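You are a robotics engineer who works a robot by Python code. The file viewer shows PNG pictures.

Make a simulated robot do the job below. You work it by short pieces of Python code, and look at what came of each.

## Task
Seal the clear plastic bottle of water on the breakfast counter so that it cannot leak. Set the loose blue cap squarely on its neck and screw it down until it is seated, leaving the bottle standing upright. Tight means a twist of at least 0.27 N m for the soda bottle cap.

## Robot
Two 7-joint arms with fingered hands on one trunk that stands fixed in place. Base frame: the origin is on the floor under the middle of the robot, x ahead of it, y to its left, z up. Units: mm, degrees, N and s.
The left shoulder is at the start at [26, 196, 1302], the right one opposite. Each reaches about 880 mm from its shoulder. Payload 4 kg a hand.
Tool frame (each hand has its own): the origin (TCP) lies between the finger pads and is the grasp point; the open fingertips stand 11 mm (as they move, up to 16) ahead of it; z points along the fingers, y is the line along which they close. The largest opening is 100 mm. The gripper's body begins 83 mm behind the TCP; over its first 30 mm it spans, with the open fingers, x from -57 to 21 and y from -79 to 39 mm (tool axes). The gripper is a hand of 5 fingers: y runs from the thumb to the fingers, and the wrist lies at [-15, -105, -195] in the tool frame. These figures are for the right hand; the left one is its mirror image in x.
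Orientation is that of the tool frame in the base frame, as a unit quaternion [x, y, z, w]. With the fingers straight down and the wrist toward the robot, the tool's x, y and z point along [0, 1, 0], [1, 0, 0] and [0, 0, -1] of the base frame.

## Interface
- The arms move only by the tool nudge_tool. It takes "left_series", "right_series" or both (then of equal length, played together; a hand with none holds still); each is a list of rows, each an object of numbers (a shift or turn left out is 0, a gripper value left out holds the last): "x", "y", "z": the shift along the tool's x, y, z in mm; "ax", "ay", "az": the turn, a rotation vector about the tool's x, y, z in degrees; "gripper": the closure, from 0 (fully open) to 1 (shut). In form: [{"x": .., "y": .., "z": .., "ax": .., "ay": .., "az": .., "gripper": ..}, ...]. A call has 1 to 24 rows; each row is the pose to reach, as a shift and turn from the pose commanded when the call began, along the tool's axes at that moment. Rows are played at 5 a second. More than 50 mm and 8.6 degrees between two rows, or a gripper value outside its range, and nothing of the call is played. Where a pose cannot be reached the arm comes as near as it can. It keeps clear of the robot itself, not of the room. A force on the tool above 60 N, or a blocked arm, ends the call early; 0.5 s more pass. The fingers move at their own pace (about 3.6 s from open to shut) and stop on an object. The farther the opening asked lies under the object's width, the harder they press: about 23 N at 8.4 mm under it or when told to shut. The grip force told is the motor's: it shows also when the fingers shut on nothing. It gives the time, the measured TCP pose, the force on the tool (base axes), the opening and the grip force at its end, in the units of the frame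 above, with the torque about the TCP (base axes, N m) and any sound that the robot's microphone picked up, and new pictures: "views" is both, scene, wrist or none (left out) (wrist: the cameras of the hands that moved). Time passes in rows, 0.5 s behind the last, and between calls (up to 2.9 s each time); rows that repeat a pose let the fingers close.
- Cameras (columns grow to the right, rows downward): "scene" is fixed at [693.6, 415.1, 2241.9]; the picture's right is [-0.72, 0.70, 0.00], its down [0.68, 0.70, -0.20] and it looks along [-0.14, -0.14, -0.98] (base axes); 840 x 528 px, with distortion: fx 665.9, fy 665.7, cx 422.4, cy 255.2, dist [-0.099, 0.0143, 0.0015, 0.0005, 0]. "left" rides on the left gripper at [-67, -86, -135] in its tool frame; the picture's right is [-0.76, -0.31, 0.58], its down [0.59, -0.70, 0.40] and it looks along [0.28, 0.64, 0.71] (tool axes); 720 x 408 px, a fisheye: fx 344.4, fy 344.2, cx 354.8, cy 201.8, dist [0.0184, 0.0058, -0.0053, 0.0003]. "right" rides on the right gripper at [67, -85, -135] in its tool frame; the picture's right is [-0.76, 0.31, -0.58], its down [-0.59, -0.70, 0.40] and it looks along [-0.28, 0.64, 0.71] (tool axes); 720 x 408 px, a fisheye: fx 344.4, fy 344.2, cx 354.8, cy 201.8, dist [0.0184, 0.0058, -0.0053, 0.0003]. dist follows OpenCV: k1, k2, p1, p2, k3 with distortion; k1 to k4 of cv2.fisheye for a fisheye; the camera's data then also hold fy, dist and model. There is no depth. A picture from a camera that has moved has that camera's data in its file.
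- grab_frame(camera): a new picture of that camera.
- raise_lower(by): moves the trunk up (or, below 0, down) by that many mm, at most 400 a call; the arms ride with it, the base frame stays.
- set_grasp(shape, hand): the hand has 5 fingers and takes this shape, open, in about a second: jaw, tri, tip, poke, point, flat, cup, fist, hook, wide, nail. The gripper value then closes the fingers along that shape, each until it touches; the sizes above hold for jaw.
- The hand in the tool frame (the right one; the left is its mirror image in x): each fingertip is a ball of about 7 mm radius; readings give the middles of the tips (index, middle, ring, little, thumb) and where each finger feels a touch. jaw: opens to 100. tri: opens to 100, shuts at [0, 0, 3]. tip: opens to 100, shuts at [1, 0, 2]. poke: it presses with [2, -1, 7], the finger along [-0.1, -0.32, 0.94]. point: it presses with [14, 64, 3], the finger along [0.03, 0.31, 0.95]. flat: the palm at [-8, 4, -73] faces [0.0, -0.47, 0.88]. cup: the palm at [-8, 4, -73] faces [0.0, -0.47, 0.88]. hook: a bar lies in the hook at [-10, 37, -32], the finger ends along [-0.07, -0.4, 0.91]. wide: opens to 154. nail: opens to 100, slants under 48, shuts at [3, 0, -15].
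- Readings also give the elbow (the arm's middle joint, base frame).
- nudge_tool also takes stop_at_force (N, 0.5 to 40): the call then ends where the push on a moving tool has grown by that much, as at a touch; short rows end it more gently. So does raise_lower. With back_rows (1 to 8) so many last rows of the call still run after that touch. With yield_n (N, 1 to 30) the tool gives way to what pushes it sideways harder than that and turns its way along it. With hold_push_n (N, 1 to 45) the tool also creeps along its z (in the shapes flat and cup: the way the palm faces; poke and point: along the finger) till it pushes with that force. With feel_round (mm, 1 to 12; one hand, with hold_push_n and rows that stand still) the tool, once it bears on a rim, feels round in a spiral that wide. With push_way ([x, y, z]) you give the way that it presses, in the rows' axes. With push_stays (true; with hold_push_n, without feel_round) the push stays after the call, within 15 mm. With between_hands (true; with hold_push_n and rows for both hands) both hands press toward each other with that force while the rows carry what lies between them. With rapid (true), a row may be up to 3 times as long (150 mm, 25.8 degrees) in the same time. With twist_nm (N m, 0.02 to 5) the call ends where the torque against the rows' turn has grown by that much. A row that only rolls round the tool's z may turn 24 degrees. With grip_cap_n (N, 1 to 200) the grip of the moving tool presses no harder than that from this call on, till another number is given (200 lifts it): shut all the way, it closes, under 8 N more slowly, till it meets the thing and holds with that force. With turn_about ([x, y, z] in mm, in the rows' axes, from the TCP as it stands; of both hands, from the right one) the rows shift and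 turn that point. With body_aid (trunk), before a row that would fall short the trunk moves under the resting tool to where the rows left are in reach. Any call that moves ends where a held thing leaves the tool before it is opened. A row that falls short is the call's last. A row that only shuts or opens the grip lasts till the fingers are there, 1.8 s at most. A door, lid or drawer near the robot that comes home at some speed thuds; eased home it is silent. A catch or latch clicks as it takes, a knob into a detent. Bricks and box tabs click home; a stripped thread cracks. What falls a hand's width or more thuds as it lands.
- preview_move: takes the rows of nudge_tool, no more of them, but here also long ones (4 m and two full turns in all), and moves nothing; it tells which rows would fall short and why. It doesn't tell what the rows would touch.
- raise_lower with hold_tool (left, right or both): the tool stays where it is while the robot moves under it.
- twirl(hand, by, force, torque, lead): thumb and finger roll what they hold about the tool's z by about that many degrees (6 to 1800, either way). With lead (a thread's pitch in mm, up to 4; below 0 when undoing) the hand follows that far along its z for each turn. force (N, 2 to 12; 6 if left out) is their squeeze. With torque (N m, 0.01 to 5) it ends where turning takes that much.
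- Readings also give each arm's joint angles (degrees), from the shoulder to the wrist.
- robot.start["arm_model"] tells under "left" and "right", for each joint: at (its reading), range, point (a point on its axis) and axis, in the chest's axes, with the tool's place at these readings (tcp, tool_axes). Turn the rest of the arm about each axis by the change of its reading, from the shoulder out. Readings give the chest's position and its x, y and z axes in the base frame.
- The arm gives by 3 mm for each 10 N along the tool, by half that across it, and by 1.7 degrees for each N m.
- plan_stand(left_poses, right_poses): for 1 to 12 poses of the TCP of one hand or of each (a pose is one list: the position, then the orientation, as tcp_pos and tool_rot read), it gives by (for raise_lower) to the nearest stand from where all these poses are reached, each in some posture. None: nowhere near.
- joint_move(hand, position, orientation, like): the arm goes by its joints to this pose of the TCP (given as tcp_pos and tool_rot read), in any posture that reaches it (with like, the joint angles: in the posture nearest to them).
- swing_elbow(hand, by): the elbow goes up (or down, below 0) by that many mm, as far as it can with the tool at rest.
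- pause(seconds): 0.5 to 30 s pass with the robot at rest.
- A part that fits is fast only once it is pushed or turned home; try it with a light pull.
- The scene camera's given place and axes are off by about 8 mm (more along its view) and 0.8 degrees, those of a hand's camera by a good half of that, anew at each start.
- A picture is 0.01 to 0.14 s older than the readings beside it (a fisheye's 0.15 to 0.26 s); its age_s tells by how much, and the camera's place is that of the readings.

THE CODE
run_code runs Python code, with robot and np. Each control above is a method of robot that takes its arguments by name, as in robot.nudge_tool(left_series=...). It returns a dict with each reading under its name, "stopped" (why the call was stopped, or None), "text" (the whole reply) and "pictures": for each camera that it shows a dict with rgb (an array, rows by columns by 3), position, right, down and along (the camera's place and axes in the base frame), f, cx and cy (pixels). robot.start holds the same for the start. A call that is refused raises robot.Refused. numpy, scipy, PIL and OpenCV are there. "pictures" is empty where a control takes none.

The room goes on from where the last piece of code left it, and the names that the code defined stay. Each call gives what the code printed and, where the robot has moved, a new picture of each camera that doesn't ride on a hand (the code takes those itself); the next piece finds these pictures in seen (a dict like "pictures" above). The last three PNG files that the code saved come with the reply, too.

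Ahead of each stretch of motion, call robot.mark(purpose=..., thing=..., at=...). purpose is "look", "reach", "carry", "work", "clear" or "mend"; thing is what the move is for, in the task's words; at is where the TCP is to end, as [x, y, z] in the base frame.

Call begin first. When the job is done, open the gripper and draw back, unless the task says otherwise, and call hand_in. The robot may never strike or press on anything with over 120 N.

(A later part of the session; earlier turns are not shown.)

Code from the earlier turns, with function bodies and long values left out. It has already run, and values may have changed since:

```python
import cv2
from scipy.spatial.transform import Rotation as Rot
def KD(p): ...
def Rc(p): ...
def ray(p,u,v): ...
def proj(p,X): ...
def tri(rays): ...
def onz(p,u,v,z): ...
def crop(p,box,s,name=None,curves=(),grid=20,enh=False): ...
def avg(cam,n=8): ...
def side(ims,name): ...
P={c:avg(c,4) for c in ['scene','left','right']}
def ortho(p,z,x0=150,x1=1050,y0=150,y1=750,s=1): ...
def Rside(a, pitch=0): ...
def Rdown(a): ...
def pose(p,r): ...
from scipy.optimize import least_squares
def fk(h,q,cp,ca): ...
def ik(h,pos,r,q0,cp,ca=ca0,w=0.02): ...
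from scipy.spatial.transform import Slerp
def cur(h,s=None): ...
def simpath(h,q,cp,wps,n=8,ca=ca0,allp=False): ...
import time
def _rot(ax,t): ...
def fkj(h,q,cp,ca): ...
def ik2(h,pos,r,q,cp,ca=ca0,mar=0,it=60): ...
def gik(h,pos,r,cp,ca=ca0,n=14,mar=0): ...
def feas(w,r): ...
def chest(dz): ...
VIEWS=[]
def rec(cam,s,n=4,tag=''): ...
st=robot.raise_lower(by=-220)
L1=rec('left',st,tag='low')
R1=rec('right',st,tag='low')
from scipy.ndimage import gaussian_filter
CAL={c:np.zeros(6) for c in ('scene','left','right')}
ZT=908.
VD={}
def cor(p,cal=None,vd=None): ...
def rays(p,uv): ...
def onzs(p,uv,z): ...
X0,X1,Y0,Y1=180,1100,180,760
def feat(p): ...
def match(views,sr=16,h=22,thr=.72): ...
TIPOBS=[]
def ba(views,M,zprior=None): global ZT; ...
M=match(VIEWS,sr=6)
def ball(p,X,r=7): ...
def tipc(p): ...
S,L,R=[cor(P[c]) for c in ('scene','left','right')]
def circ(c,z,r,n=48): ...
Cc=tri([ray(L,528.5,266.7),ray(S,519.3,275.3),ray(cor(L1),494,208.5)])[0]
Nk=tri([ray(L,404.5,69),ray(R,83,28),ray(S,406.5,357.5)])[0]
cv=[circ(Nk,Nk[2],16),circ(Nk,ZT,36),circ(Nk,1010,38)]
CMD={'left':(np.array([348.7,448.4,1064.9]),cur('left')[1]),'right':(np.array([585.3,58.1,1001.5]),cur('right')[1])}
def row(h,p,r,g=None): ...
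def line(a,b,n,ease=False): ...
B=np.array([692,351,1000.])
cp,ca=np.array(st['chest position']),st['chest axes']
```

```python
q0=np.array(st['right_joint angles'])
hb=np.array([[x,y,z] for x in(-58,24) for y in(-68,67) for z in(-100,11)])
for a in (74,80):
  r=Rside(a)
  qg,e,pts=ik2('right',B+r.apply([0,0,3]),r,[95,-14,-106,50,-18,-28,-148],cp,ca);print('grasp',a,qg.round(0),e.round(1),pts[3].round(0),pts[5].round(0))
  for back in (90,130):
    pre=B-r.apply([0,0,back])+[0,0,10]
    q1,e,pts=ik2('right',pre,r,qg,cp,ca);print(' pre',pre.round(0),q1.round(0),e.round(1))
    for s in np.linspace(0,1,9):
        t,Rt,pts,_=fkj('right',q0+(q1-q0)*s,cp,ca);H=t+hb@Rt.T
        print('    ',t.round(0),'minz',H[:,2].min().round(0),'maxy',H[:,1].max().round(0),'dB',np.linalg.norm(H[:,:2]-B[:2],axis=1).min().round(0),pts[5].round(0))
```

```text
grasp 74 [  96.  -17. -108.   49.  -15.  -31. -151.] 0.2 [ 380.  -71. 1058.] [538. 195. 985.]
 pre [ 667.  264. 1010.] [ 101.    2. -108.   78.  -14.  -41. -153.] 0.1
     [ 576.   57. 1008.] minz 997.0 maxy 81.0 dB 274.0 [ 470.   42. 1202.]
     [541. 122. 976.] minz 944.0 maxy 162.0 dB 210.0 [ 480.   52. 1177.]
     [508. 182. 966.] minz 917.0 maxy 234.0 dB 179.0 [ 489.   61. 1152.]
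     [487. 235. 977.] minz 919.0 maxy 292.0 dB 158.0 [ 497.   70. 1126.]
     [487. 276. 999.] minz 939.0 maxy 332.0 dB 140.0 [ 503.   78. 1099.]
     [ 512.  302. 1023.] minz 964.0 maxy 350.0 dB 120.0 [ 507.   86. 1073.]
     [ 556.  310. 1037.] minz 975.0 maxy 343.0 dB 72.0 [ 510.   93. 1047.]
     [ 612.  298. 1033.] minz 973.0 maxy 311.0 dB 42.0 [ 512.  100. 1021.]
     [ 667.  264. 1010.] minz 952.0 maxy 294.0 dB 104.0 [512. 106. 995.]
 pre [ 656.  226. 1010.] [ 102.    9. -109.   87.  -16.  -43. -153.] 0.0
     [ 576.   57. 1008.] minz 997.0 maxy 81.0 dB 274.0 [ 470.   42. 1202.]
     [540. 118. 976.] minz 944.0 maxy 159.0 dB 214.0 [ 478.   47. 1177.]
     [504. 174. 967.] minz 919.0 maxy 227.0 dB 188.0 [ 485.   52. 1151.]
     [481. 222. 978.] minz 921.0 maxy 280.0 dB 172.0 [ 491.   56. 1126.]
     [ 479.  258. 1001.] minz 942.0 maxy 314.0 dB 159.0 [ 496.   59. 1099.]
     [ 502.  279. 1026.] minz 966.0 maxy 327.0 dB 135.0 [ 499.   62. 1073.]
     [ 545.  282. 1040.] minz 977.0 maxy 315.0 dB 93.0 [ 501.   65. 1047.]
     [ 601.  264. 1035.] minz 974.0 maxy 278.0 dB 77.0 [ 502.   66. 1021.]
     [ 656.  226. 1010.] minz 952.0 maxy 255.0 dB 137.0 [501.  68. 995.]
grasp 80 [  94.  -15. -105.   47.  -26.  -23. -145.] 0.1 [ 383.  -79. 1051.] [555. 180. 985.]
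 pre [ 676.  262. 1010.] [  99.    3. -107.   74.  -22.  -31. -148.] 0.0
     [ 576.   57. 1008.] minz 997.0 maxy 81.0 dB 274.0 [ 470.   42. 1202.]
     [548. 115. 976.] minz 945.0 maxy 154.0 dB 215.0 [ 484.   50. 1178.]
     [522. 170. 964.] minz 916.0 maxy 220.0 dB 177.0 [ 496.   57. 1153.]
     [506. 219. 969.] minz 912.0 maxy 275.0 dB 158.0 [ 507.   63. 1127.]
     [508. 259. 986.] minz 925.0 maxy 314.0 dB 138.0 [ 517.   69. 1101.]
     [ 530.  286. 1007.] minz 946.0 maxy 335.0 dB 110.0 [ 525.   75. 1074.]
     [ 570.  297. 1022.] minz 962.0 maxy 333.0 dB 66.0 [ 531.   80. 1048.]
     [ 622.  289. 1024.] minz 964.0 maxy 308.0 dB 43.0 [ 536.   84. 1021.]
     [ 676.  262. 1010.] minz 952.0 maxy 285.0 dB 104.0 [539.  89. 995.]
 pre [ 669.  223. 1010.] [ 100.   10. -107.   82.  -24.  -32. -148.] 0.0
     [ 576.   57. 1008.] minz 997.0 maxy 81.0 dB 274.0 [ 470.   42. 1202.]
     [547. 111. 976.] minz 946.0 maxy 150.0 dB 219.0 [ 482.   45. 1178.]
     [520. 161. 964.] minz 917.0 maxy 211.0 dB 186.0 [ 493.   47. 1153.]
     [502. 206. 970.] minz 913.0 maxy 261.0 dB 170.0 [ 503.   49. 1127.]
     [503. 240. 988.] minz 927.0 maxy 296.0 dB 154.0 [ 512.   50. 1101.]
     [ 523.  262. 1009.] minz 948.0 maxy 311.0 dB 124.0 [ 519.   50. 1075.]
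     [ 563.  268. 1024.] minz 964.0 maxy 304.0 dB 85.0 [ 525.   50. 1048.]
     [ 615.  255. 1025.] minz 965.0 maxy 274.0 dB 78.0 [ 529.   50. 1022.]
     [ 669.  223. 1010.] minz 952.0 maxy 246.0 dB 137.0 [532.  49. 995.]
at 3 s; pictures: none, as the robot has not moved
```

```python
t0=time.time()
def short(t): return t.split('\n')[0][:150]
for a in (70,76,82,88):
  for pitch in (0,8,15):
    r=Rside(a,-pitch)
    if r.apply([0,0,1])[2]>0: r=Rside(a,pitch)
    pre=(B-r.apply([0,0,80]),r);path=line(CMD['right'],pre,14)+line(pre,(B+r.apply([0,0,3]),r),5)
    print(a,pitch,short(robot.preview_move(right_series=[row('right',*w) for w in path])['text']),round(time.time()-t0))
```

```text
70 0 right hand would fall short: row 11, 12, 13, 14, 15, 16, 17, 18, 19 (row 11: joint 5 at its end (1 is at the shoulder); short by 4.0 mm and 2.0 degree 1
70 8 right hand would fall short: row 13, 14, 15, 16, 17, 18, 19 (row 13: joint 5 at its end (1 is at the shoulder); short by 15.0 mm and 5.0 degrees; anot 2
70 15 every row is in reach 2
76 0 right hand would fall short: row 12, 13, 14, 15, 16, 17, 18, 19 (row 12: joint 5 at its end (1 is at the shoulder); short by 6.0 mm and 2.0 degrees; a 3
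76 8 right hand would fall short: row 13, 14, 15, 16, 17, 18, 19 (row 13: joint 5 at its end (1 is at the shoulder); short by 4.0 mm and 2.0 degrees; anoth 4
76 15 every row is in reach 4
82 0 every row is in reach 4
82 8 every row is in reach 5
82 15 every row is in reach 5
88 0 every row is in reach 5
88 8 every row is in reach 5
88 15 every row is in reach 6
at 3 s; pictures: scene
```

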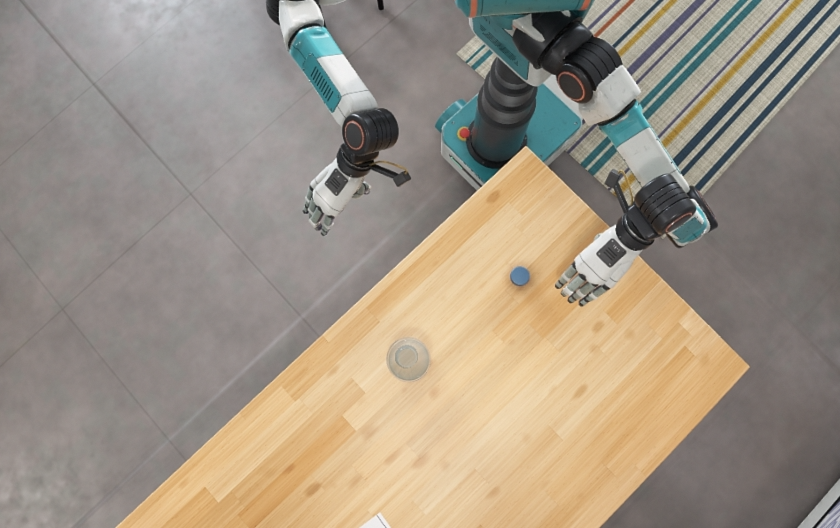

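```python
robot.mark(purpose='reach',thing='blue cap',at=[412,380,955])
st=robot.set_grasp(shape='tri',hand='left')
print({k:v for k,v in st.items() if k.startswith('left')})
rR=Rside(83,-6)
if rR.apply([0,0,1])[2]>0: rR=Rside(83,6)
print(rR.as_matrix().round(2))
hz=Rside(83).apply([0,0,1])
preR=(B-85*hz,rR); preL=(np.array([412,378,955.]),Rdown(0))
pr=line(CMD['right'],preR,15,True); pl=line(CMD['left'],preL,15,True)
RS=[row('right',*w,0) for w in pr]; LS=[row('left',*w,min(.4,.4*(i+1)/11)) for i,w in enumerate(pl)]
print(robot.preview_move(right_series=RS,left_series=LS)['text'])
print(robot.preview_move(right_series=RS+[row('right',*w) for w in line(preR,(B+5*hz,rR),6)])['text'])
q=np.array(st['left_joint angles'])
for w in pl[2::3]+[(np.array([412,378,912.]),Rdown(0))]:
    q,e,pts=ik2('left',w[0],w[1],q,cp,ca);print(q.round(0),pts[3].round(0))
for w in pr[2::3]:
    H=w[0]+w[1].apply(hb);print(H[:,2].min().round(0),np.linalg.norm(H[:,:2]-B[:2],axis=1).min().round(0))
print(max(np.degrees((a[1].inv()*b[1]).magnitude()) for a,b in zip(pr,pr[1:])))
```

```text
{'left_tcp_pos': [348.6, 448.2, 1064.5], 'left_tool_rot': [0.707, 0.708, 0.0, -0.001], 'left_contact_force': [0.0, -1.1, 0.6], 'left_wrist_torque': [0.03, 0.01, 0.03], 'left_grip_width': 99.8, 'left_gripper_force': 0.1, 'left_shape': 'tri', 'left_fingertips': [[-9.0, 55.1, 0.9], [9.5, 56.7, 3.1], [24.8, -15.0, -36.3], [34.6, -13.4, -39.7], [0.5, -57.9, 3.1]], 'left_joint angles': [16.6, 68.9, 50.5, 123.5, 84.5, -116.5, 18.5], 'left_elbow': [98.2, 526.1, 981.8]}
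[[ 0.01  0.99  0.12]
 [ 0.1  -0.12  0.99]
 [ 0.99 -0.   -0.1 ]]
every row is in reach
left fingertips at the last pose, as now bent (base frame): [[466.0, 369.0, 955.0], [468.0, 387.0, 951.0], [396.0, 403.0, 991.0], [397.0, 413.0, 995.0], [353.0, 378.0, 952.0]]
right fingertips at the last pose, as now bent (base frame): [[735.0, 260.0, 1007.0], [737.0, 262.0, 990.0], [736.0, 256.0, 974.0], [730.0, 234.0, 961.0], [623.0, 276.0, 1001.0]]
every row is in reach
right fingertips at the last pose, as now bent (base frame): [[746.0, 349.0, 1007.0], [748.0, 351.0, 990.0], [747.0, 346.0, 974.0], [741.0, 324.0, 961.0], [634.0, 366.0, 1001.0]]
[  15.   68.   47.  125.   82. -113.   19.] [ 95. 522. 976.]
[  14.   66.   43.  128.   79. -109.   21.] [ 94. 518. 964.]
[  12.   65.   38.  130.   75. -105.   23.] [ 93. 514. 954.]
[  11.   64.   33.  132.   72. -101.   25.] [ 93. 511. 948.]
[ 11.  64.  29. 132.  69. -98.  27.] [ 94. 510. 945.]
[  5.  58.  29. 134.  63. -96.  24.] [ 78. 495. 911.]
977.0 238.0
960.0 191.0
946.0 146.0
941.0 114.0
941.0 98.0
7.0135190481703455
at 4 s; pictures: scene
```

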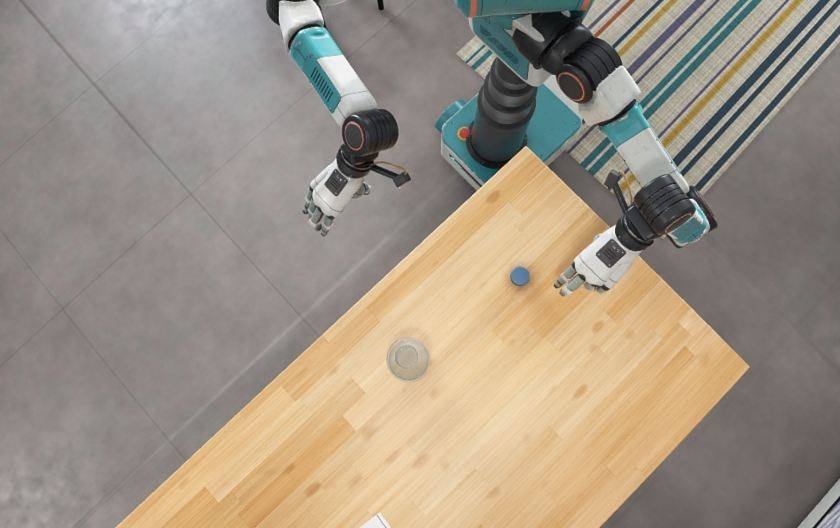

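```python
def show(s,hs=('left','right')):
    print('stopped:',s['stopped'],'t',s['time_s'])
    for ln in s['text'].split('\n'):
        if ln.startswith(('time_s','trunk','chest axes')):continue
        if any(ln.startswith(o) for o in ('left','right') if o not in hs):continue
        print(' ',ln)
preL=(np.array([412,380,955.]),Rdown(0))
pl=line(CMD['left'],preL,15,True);LS=[row('left',*w,min(.4,.4*(i+1)/11)) for i,w in enumerate(pl)]
robot.mark(purpose='reach',thing='blue cap (left hand) and bottle (right hand)',at=[412,380,955])
st=robot.nudge_tool(left_series=LS,right_series=RS); show(st)
CMD['left']=preL;CMD['right']=preR
L2=rec('left',st,tag='pre');R2=rec('right',st,tag='pre')
crop(L2,(0,0,720,408),2,'a.png',grid=50);crop(R2,(0,0,720,408),2,'b.png',grid=50)
```

```text
stopped: None t 8.4
  left_tcp_pos: [411.1, 380.5, 954.7]
  left_tool_rot: [0.707, 0.708, -0.001, -0.002]
  left_contact_force: [0.6, -0.6, -1.0]
  left_wrist_torque: [0.03, -0.03, 0.0]
  left_grip_width: 62.6
  left_gripper_force: 0.0
  left_shape: tri
  left_fingertips: [[-9.0, 37.1, 5.0], [8.4, 37.3, 3.9], [24.7, -17.0, -41.4], [33.2, -16.5, -49.3], [0.5, -37.7, 1.7]]
  left_joint angles: [-0.5, 69.0, 37.7, 133.6, 72.5, -93.0, 29.1]
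  left_elbow: [73.6, 520.6, 971.1]
  right_tcp_pos: [679.6, 265.5, 1002.2]
  right_tool_rot: [0.557, 0.491, 0.5, -0.445]
  right_contact_force: [0.4, 0.2, -0.5]
  right_wrist_torque: [0.03, -0.02, 0.0]
  right_grip_width: 99.8
  right_gripper_force: 0.1
  right_shape: jaw
  right_fingertips: [[6.6, 54.8, -0.3], [-11.2, 56.7, 4.4], [-28.2, 57.2, -0.6], [-43.4, 53.7, -21.4], [-0.4, -58.3, 3.3]]
  right_joint angles: [72.5, 1.6, -63.4, 74.6, -163.1, 25.8, -54.8]
  right_elbow: [379.0, -176.0, 942.1]
  left joints allow a turn about the tool's z of: [200.0, -150.0]
  right joints allow a turn about the tool's z of: [100.0, 0.0]
  chest position: [50.3, -0.7, 1081.8]
at 8 s; pictures: scene, a.png, b.png
```

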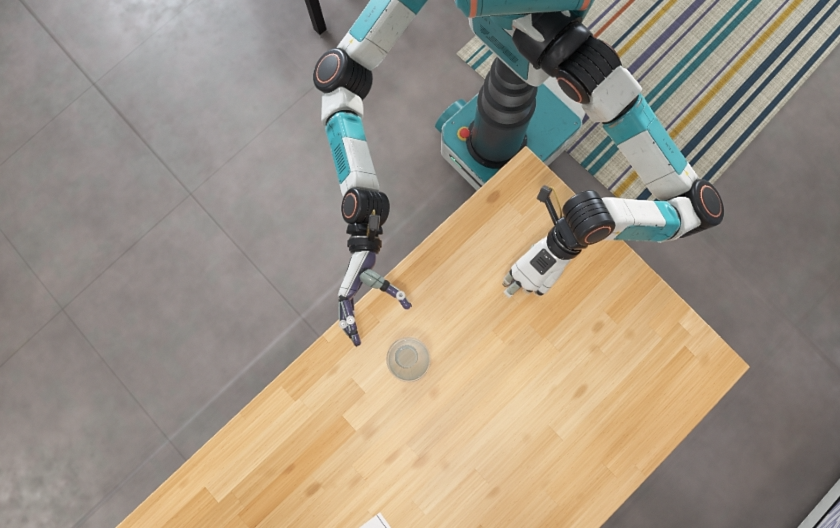

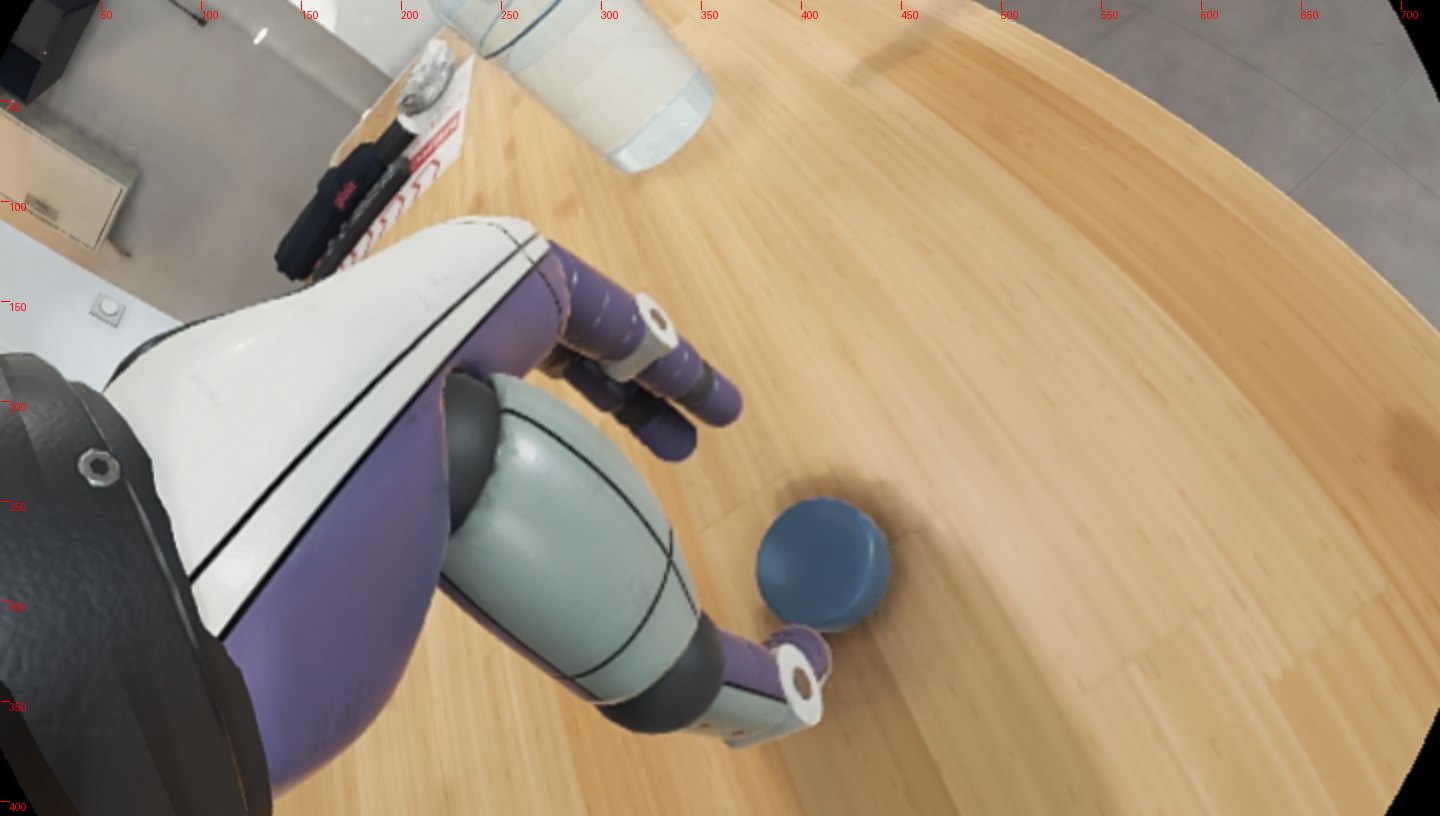

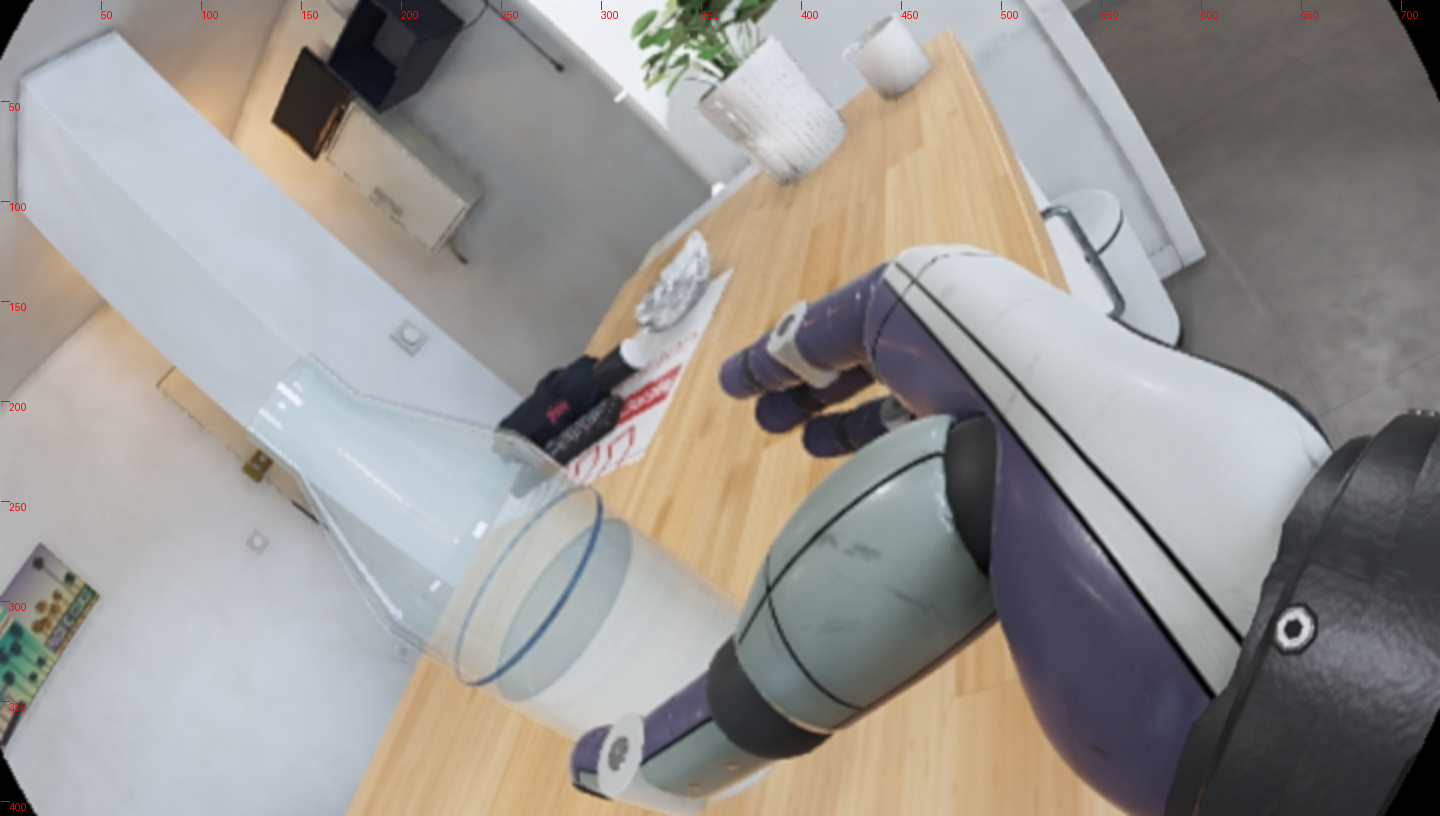

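```python
M=match(VIEWS,sr=8);print([(i,j,len(a)) for i,j,a,b in M if max(i,j)>4]);ba(VIEWS,M)
from scipy.ndimage import map_coordinates
from scipy.spatial import ConvexHull
def blue_edge(p,c,rmax,n=72):
    im=p['rgb'];g=im[...,0];out=[]
    for t in np.linspace(0,2*np.pi,n,endpoint=False):
        rr=np.arange(rmax*.5,rmax,.1);u=c[0]+rr*np.cos(t);v=c[1]+rr*np.sin(t)
        s=map_coordinates(g,[v,u],order=3);d=np.gradient(gaussian_filter(s,6));k=d.argmax();out.append((u[k],v[k]))
    return np.array(out)
def sil_res(q,pts3,E):
    uv=proj(q,pts3);eq=ConvexHull(uv).equations;return (E@eq[:,:2].T+eq[:,2]).max(1)
obs=[(cor(L2),blue_edge(L2,(411,282),42)),(cor(L1),blue_edge(L1,(494.5,211),28)),(cor(P['left']),blue_edge(P['left'],(528.7,267.6),18)),(cor(P['scene']),blue_edge(P['scene'],(519.3,275.6),14))]
f=lambda x:np.concatenate([sil_res(q,np.r_[circ(x,ZT,x[2],90),circ(x,ZT+x[3]-1,x[2],90),circ(x,ZT+x[3],x[2]-1,90)],E) for q,E in obs])
s=least_squares(f,[412,380,19.5,14],loss='cauchy',f_scale=.4);print('cap',s.x.round(2),np.median(abs(s.fun)));CAP=s.x
cv=[circ(CAP,ZT+CAP[3],CAP[2]-1),circ(CAP,ZT,CAP[2])]+tipc(L2)
crop(cor(L2),(310,180,460,370),6,'a.png',curves=cv,grid=10)
S,L,R=[cor(P[c]) for c in ('scene','left','right')]
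Nk,e=tri([ray(L,404.5,69),ray(R,83,28),ray(S,406.5,357.5)]);print(Nk,e)
cv=[circ(Nk,Nk[2],16.5),circ(Nk,1005,39.5,90),circ(Nk,1035,39.5,90)]
crop(cor(R2),(105,160,335,370),5,'b.png',curves=cv,grid=10)
```

```text
[(0, 5, 2), (0, 6, 1), (1, 5, 2), (1, 6, 1), (2, 6, 1), (3, 5, 4), (3, 6, 1), (5, 0, 6), (5, 1, 5), (5, 2, 1), (5, 3, 4), (6, 0, 4), (6, 1, 2), (6, 2, 4), (6, 3, 2)]
scene [-5.88  5.67 -1.53 -0.19 -0.58 -0.67] [4.14 3.41 1.8  0.16 0.18 0.09]
left [-5.75  4.89  2.52  0.4   0.37  0.09] [0.4  0.43 0.7  0.06 0.06 0.06]
right [ 2.4  -1.53 -0.11  0.16  0.06  0.36] [0.46 0.51 0.72 0.09 0.09 0.08]
ZT 899.3 0.7 n 227 med 0.16 vd max [0.36 0.26 0.19 0.09 0.07 0.03]
cap [411.5  380.35  19.2   14.89] 0.22815354390081666
[ 691.46734781  351.99174931 1109.1981743 ] [np.float64(1.3), np.float64(0.6), np.float64(1.1)]
at 8 s; pictures: a.png, b.png
```

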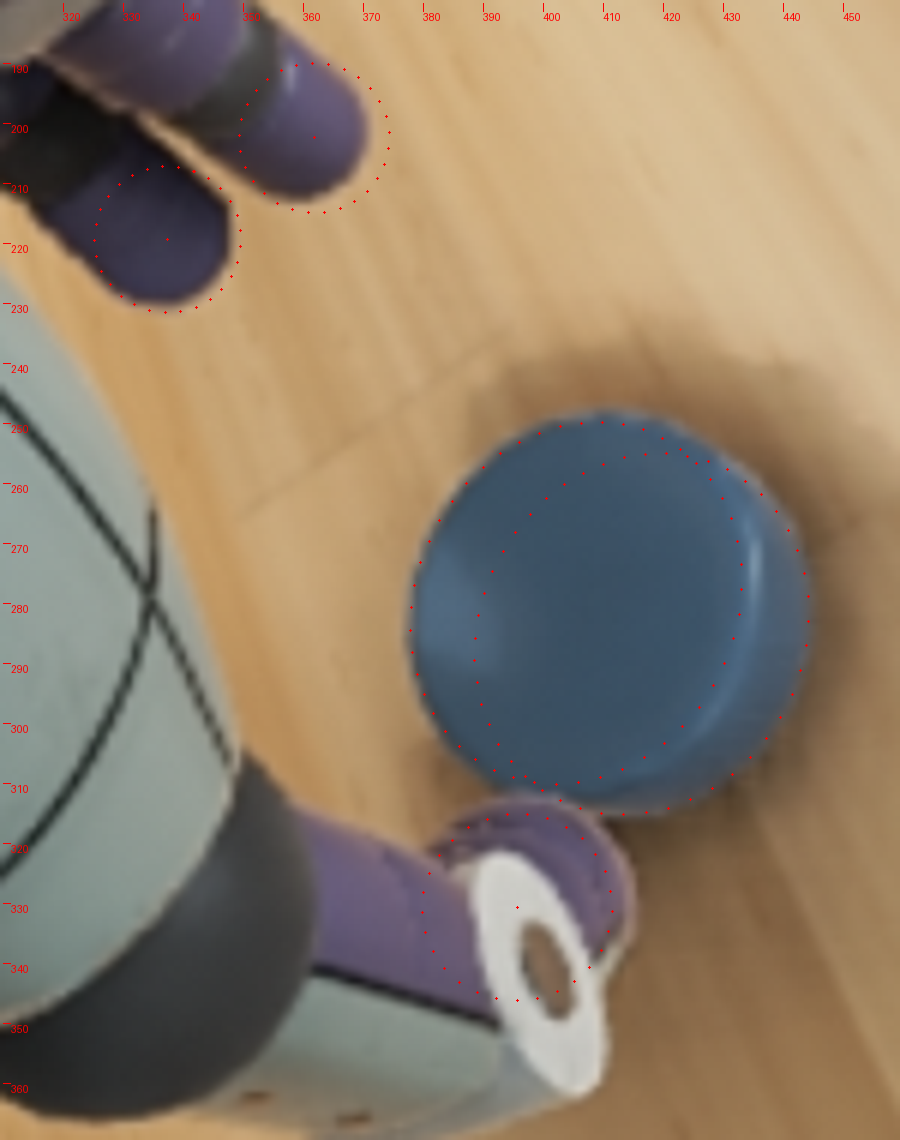

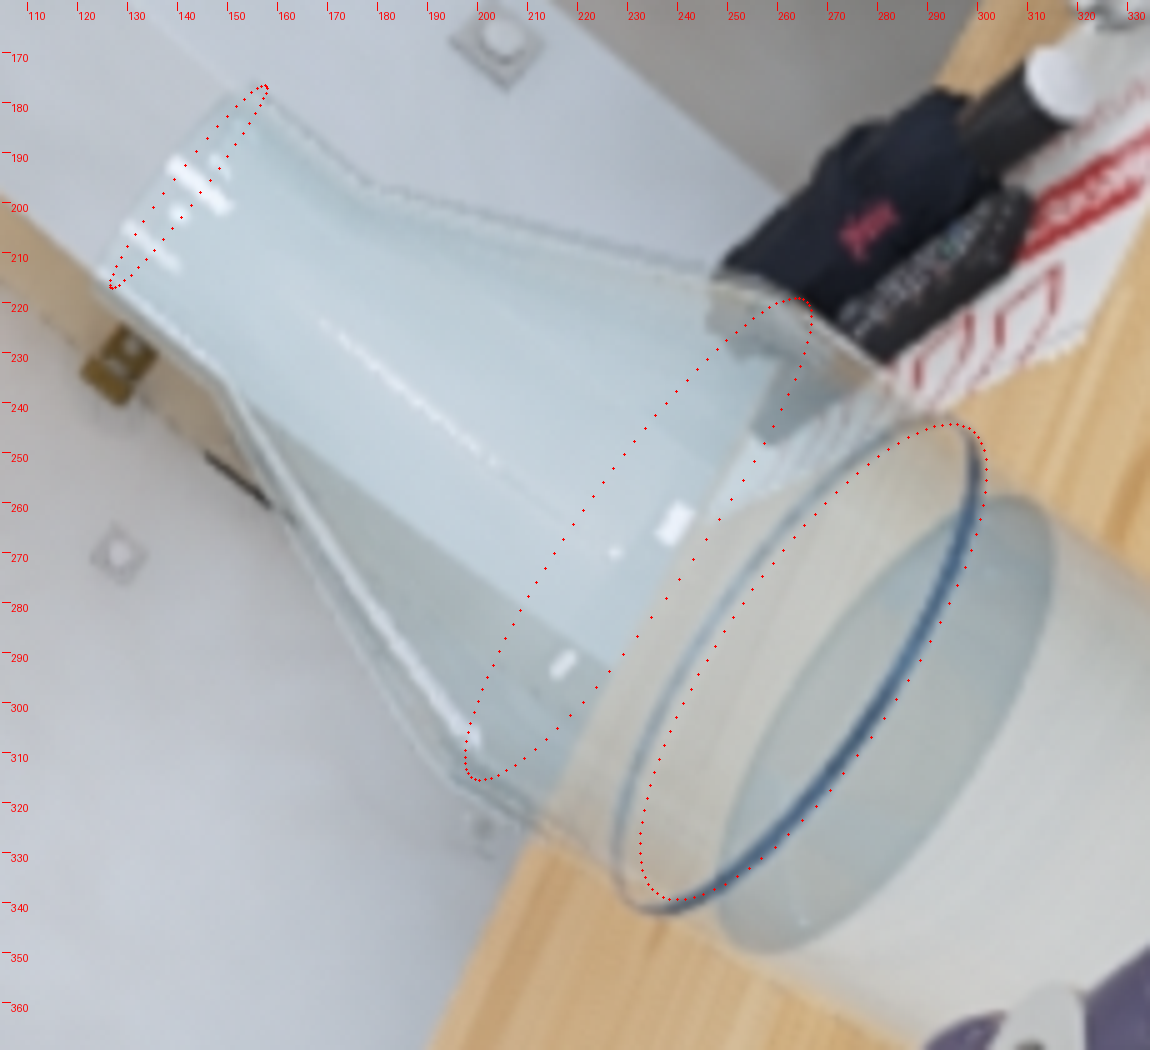

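```python
B=np.array([691,352,1000.])
gR=(B+4*hz+rR.apply([0,1,0]),rR); gL=(np.array([412.0,380.1,913.0]),Rdown(0))
RS=[row('right',*w,0) for w in line(CMD['right'],gR,7,True)]; LS=[row('left',*w,.47) for w in line(CMD['left'],gL,7,True)]
t=robot.preview_move(right_series=RS,left_series=LS)['text'];print(t)
if t.startswith('every'):
    robot.mark(purpose='reach',thing='blue cap (left hand) and bottle (right hand)',at=[412,380,913])
    st=robot.nudge_tool(left_series=LS,right_series=RS); show(st)
    CMD['left']=gL;CMD['right']=gR
    L3=rec('left',st,tag='at');R3=rec('right',st,tag='at')
    crop(cor(L3),(280,160,480,380),4,'a.png',grid=20,curves=[circ(CAP,ZT+CAP[3],CAP[2]-1)]);crop(cor(R3),(0,0,720,408),2,'b.png',grid=50,curves=[circ(B,1111,16.5),circ(B,1007,41,90)])
    crop(avg('scene'),(340,270,470,400),6,'c.png')
```

```text
every row is in reach
left fingertips at the last pose, as now bent (base frame): [[448.0, 371.0, 909.0], [448.0, 389.0, 909.0], [394.0, 404.0, 954.0], [395.0, 413.0, 962.0], [373.0, 380.0, 911.0]]
right fingertips at the last pose, as now bent (base frame): [[746.0, 349.0, 1007.0], [748.0, 351.0, 990.0], [747.0, 345.0, 974.0], [740.0, 324.0, 961.0], [634.0, 365.0, 1001.0]]
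stopped: None t 10.3
  left_tcp_pos: [410.8, 380.2, 914.3]
  left_tool_rot: [0.707, 0.708, 0.0, -0.001]
  left_contact_force: [-0.5, 0.1, 0.1]
  left_wrist_torque: [0.02, 0.01, 0.04]
  left_grip_width: 52.9
  left_gripper_force: 0.1
  left_shape: tri
  left_fingertips: [[-9.2, 33.4, 3.8], [9.0, 34.1, 4.1], [24.7, -17.0, -41.4], [34.9, -16.1, -47.9], [-0.3, -34.1, 2.9]]
  left_joint angles: [-4.8, 63.7, 36.0, 135.0, 66.2, -90.1, 26.8]
  left_elbow: [55.1, 511.5, 941.8]
  right_tcp_pos: [691.3, 355.2, 1003.1]
  right_tool_rot: [0.557, 0.492, 0.5, -0.445]
  right_contact_force: [0.5, 0.0, 0.4]
  right_wrist_torque: [-0.02, 0.0, 0.01]
  right_grip_width: 99.8
  right_gripper_force: 0.1
  right_shape: jaw
  right_fingertips: [[6.6, 54.8, -0.3], [-11.2, 56.7, 4.4], [-28.2, 57.2, -0.6], [-43.4, 53.7, -21.4], [-0.4, -58.3, 3.3]]
  right_joint angles: [75.1, -15.9, -60.0, 51.5, -165.5, 19.5, -59.5]
  right_elbow: [366.1, -76.2, 966.0]
  left joints allow a turn about the tool's z of: [210.0, -150.0]
  right joints allow a turn about the tool's z of: [50.0, 0.0]
  chest position: [50.2, -0.7, 1082.1]
at 10 s; pictures: scene, a.png, b.png, c.png
```

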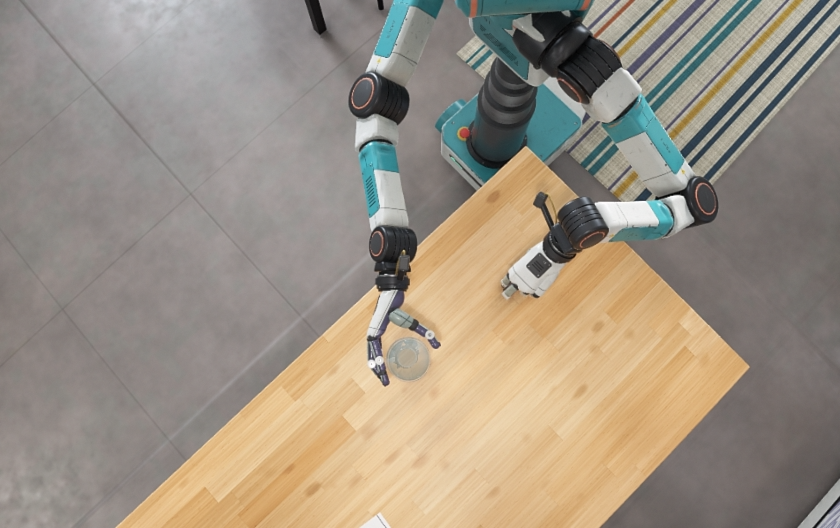

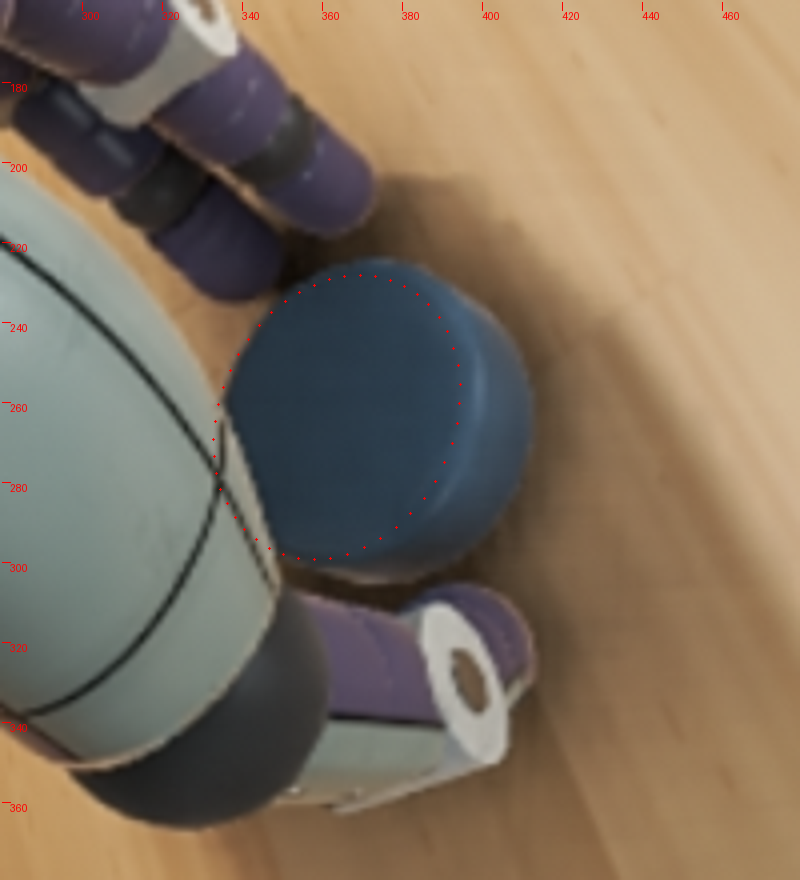

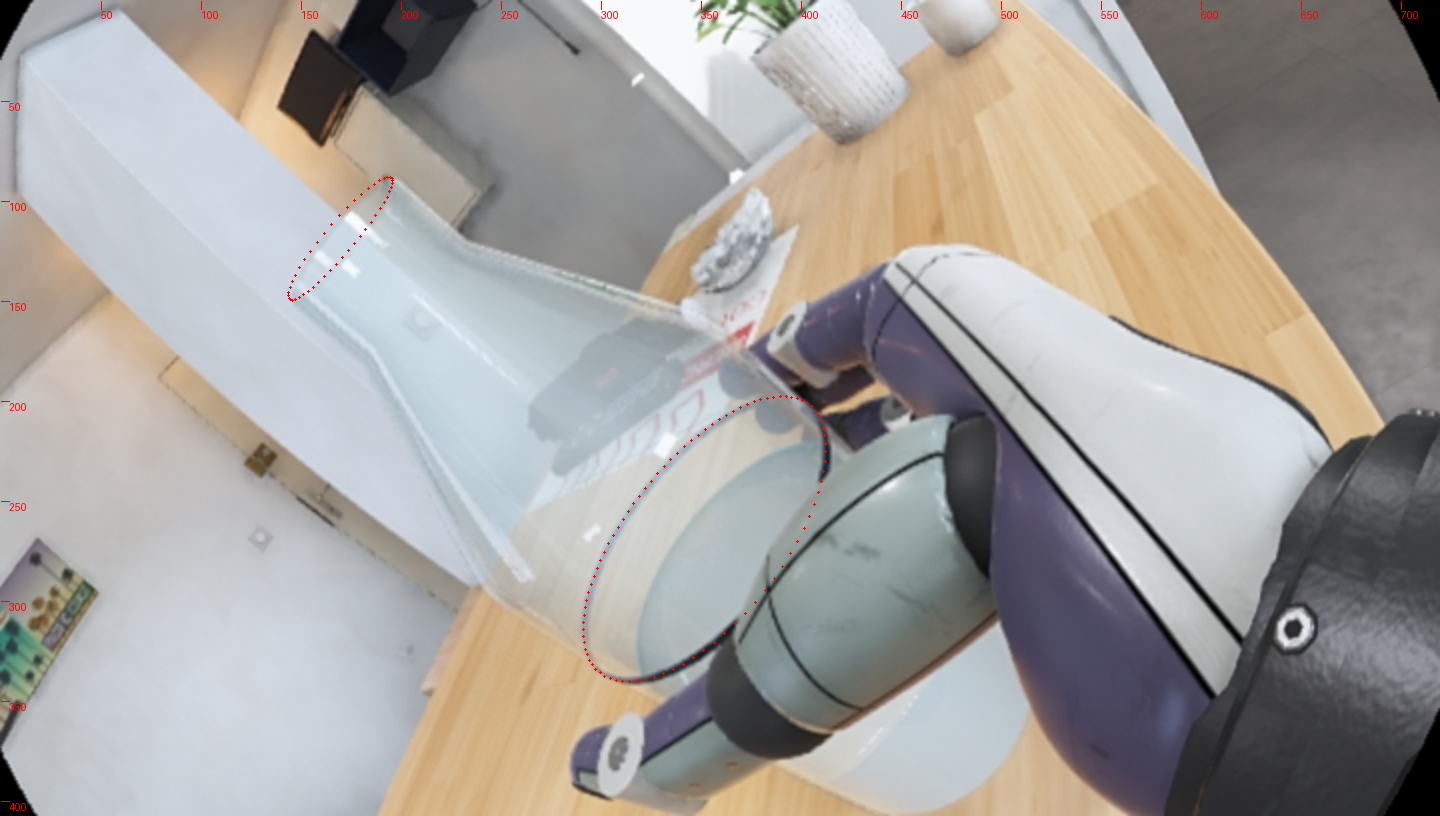

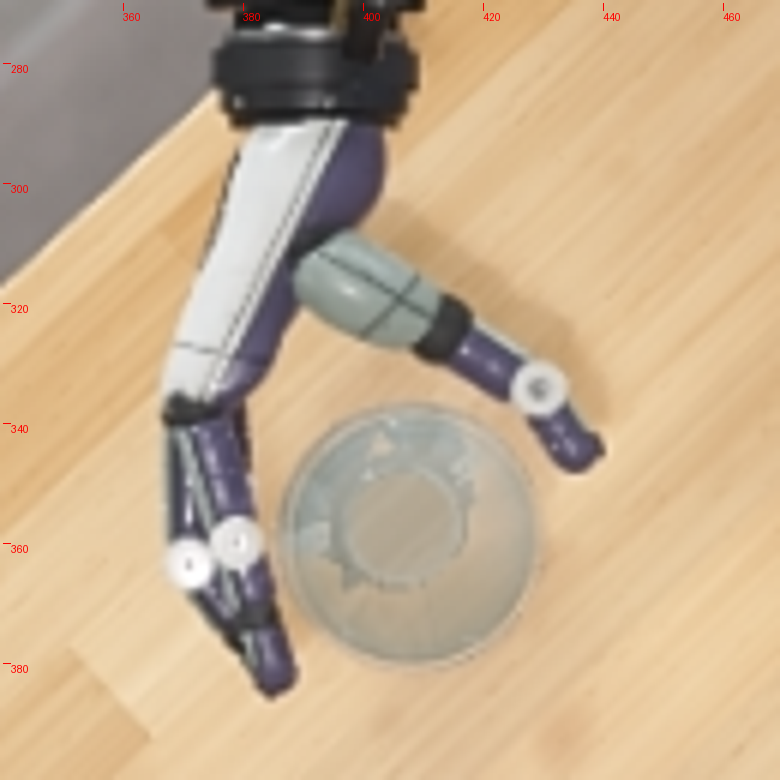

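```python
gL=(np.array([413.3,380.0,911.2]),Rdown(0))
LS=[row('left',*gL,g) for g in (.5,1,1,1,1,1)];RS=[dict(gripper=1.0)]*6
robot.mark(purpose='reach',thing='grip the blue cap and the bottle',at=[412,380,912])
st=robot.nudge_tool(left_series=LS,right_series=RS,grip_cap_n=15); show(st)
CMD['left']=gL
L4=rec('left',st,tag='grip');R4=rec('right',st,tag='grip')
crop(cor(L4),(280,160,480,380),4,'a.png',grid=20,curves=[circ(CAP,ZT+CAP[3],CAP[2]-1)]);crop(cor(R4),(110,50,460,408),3,'b.png',grid=50,curves=[circ(B,1111,16.5),circ(B,1007,41,90)])
crop(avg('scene'),(340,270,470,400),6,'c.png')
```

```text
stopped: None t 13.2
  left_tcp_pos: [412.4, 379.9, 912.2]
  left_tool_rot: [0.707, 0.708, 0.0, -0.001]
  left_contact_force: [0.2, 0.1, 2.1]
  left_mean force: [-0.2, 0.02, 1.13]
  left_wrist_torque: [0.01, -0.01, 0.01]
  left_grip_width: 30.0
  left_gripper_force: 13.2
  left_shape: tri
  left_fingertips: [[-9.8, 19.7, 4.1], [8.8, 19.8, 4.2], [23.0, -20.7, -54.4], [31.9, -17.5, -61.6], [-0.4, -27.4, 3.0]]
  left_touch: [[-6.9, 15.8, 4.3], [7.0, 15.9, 3.6], -, -, [0.2, -21.9, 3.9]]
  left_joint angles: [-4.8, 63.8, 35.6, 134.8, 66.0, -89.8, 26.8]
  left_elbow: [55.1, 510.3, 939.3]
  right_tcp_pos: [691.7, 355.3, 1003.1]
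  right_tool_rot: [0.556, 0.493, 0.501, -0.443]
  right_contact_force: [-0.5, -0.8, 0.4]
  right_mean force: [0.5, -0.02, 0.14]
  right_wrist_torque: [0.01, -0.09, -0.03]
  right_grip_width: 71.4
  right_gripper_force: 15.2
  right_shape: jaw
  right_fingertips: [[6.4, 44.4, 3.0], [-10.7, 40.7, 4.3], [-27.7, 42.3, 0.4], [-42.5, 38.7, -14.3], [0.4, -44.9, 3.4]]
  right_touch: [[7.0, 36.6, -10.4], [-10.9, 37.2, -1.2], [-27.7, 37.8, -2.3], [-44.6, 29.2, -23.7], [-0.6, -39.9, -0.1]]
  right_joint angles: [75.0, -15.9, -59.9, 51.3, -165.9, 19.3, -59.5]
  right_elbow: [366.1, -76.2, 966.0]
  left joints allow a turn about the tool's z of: [210.0, -150.0]
  right joints allow a turn about the tool's z of: [50.0, 0.0]
  chest position: [50.1, -0.7, 1082.1]
at 13 s; pictures: scene, a.png, b.png, c.png
```

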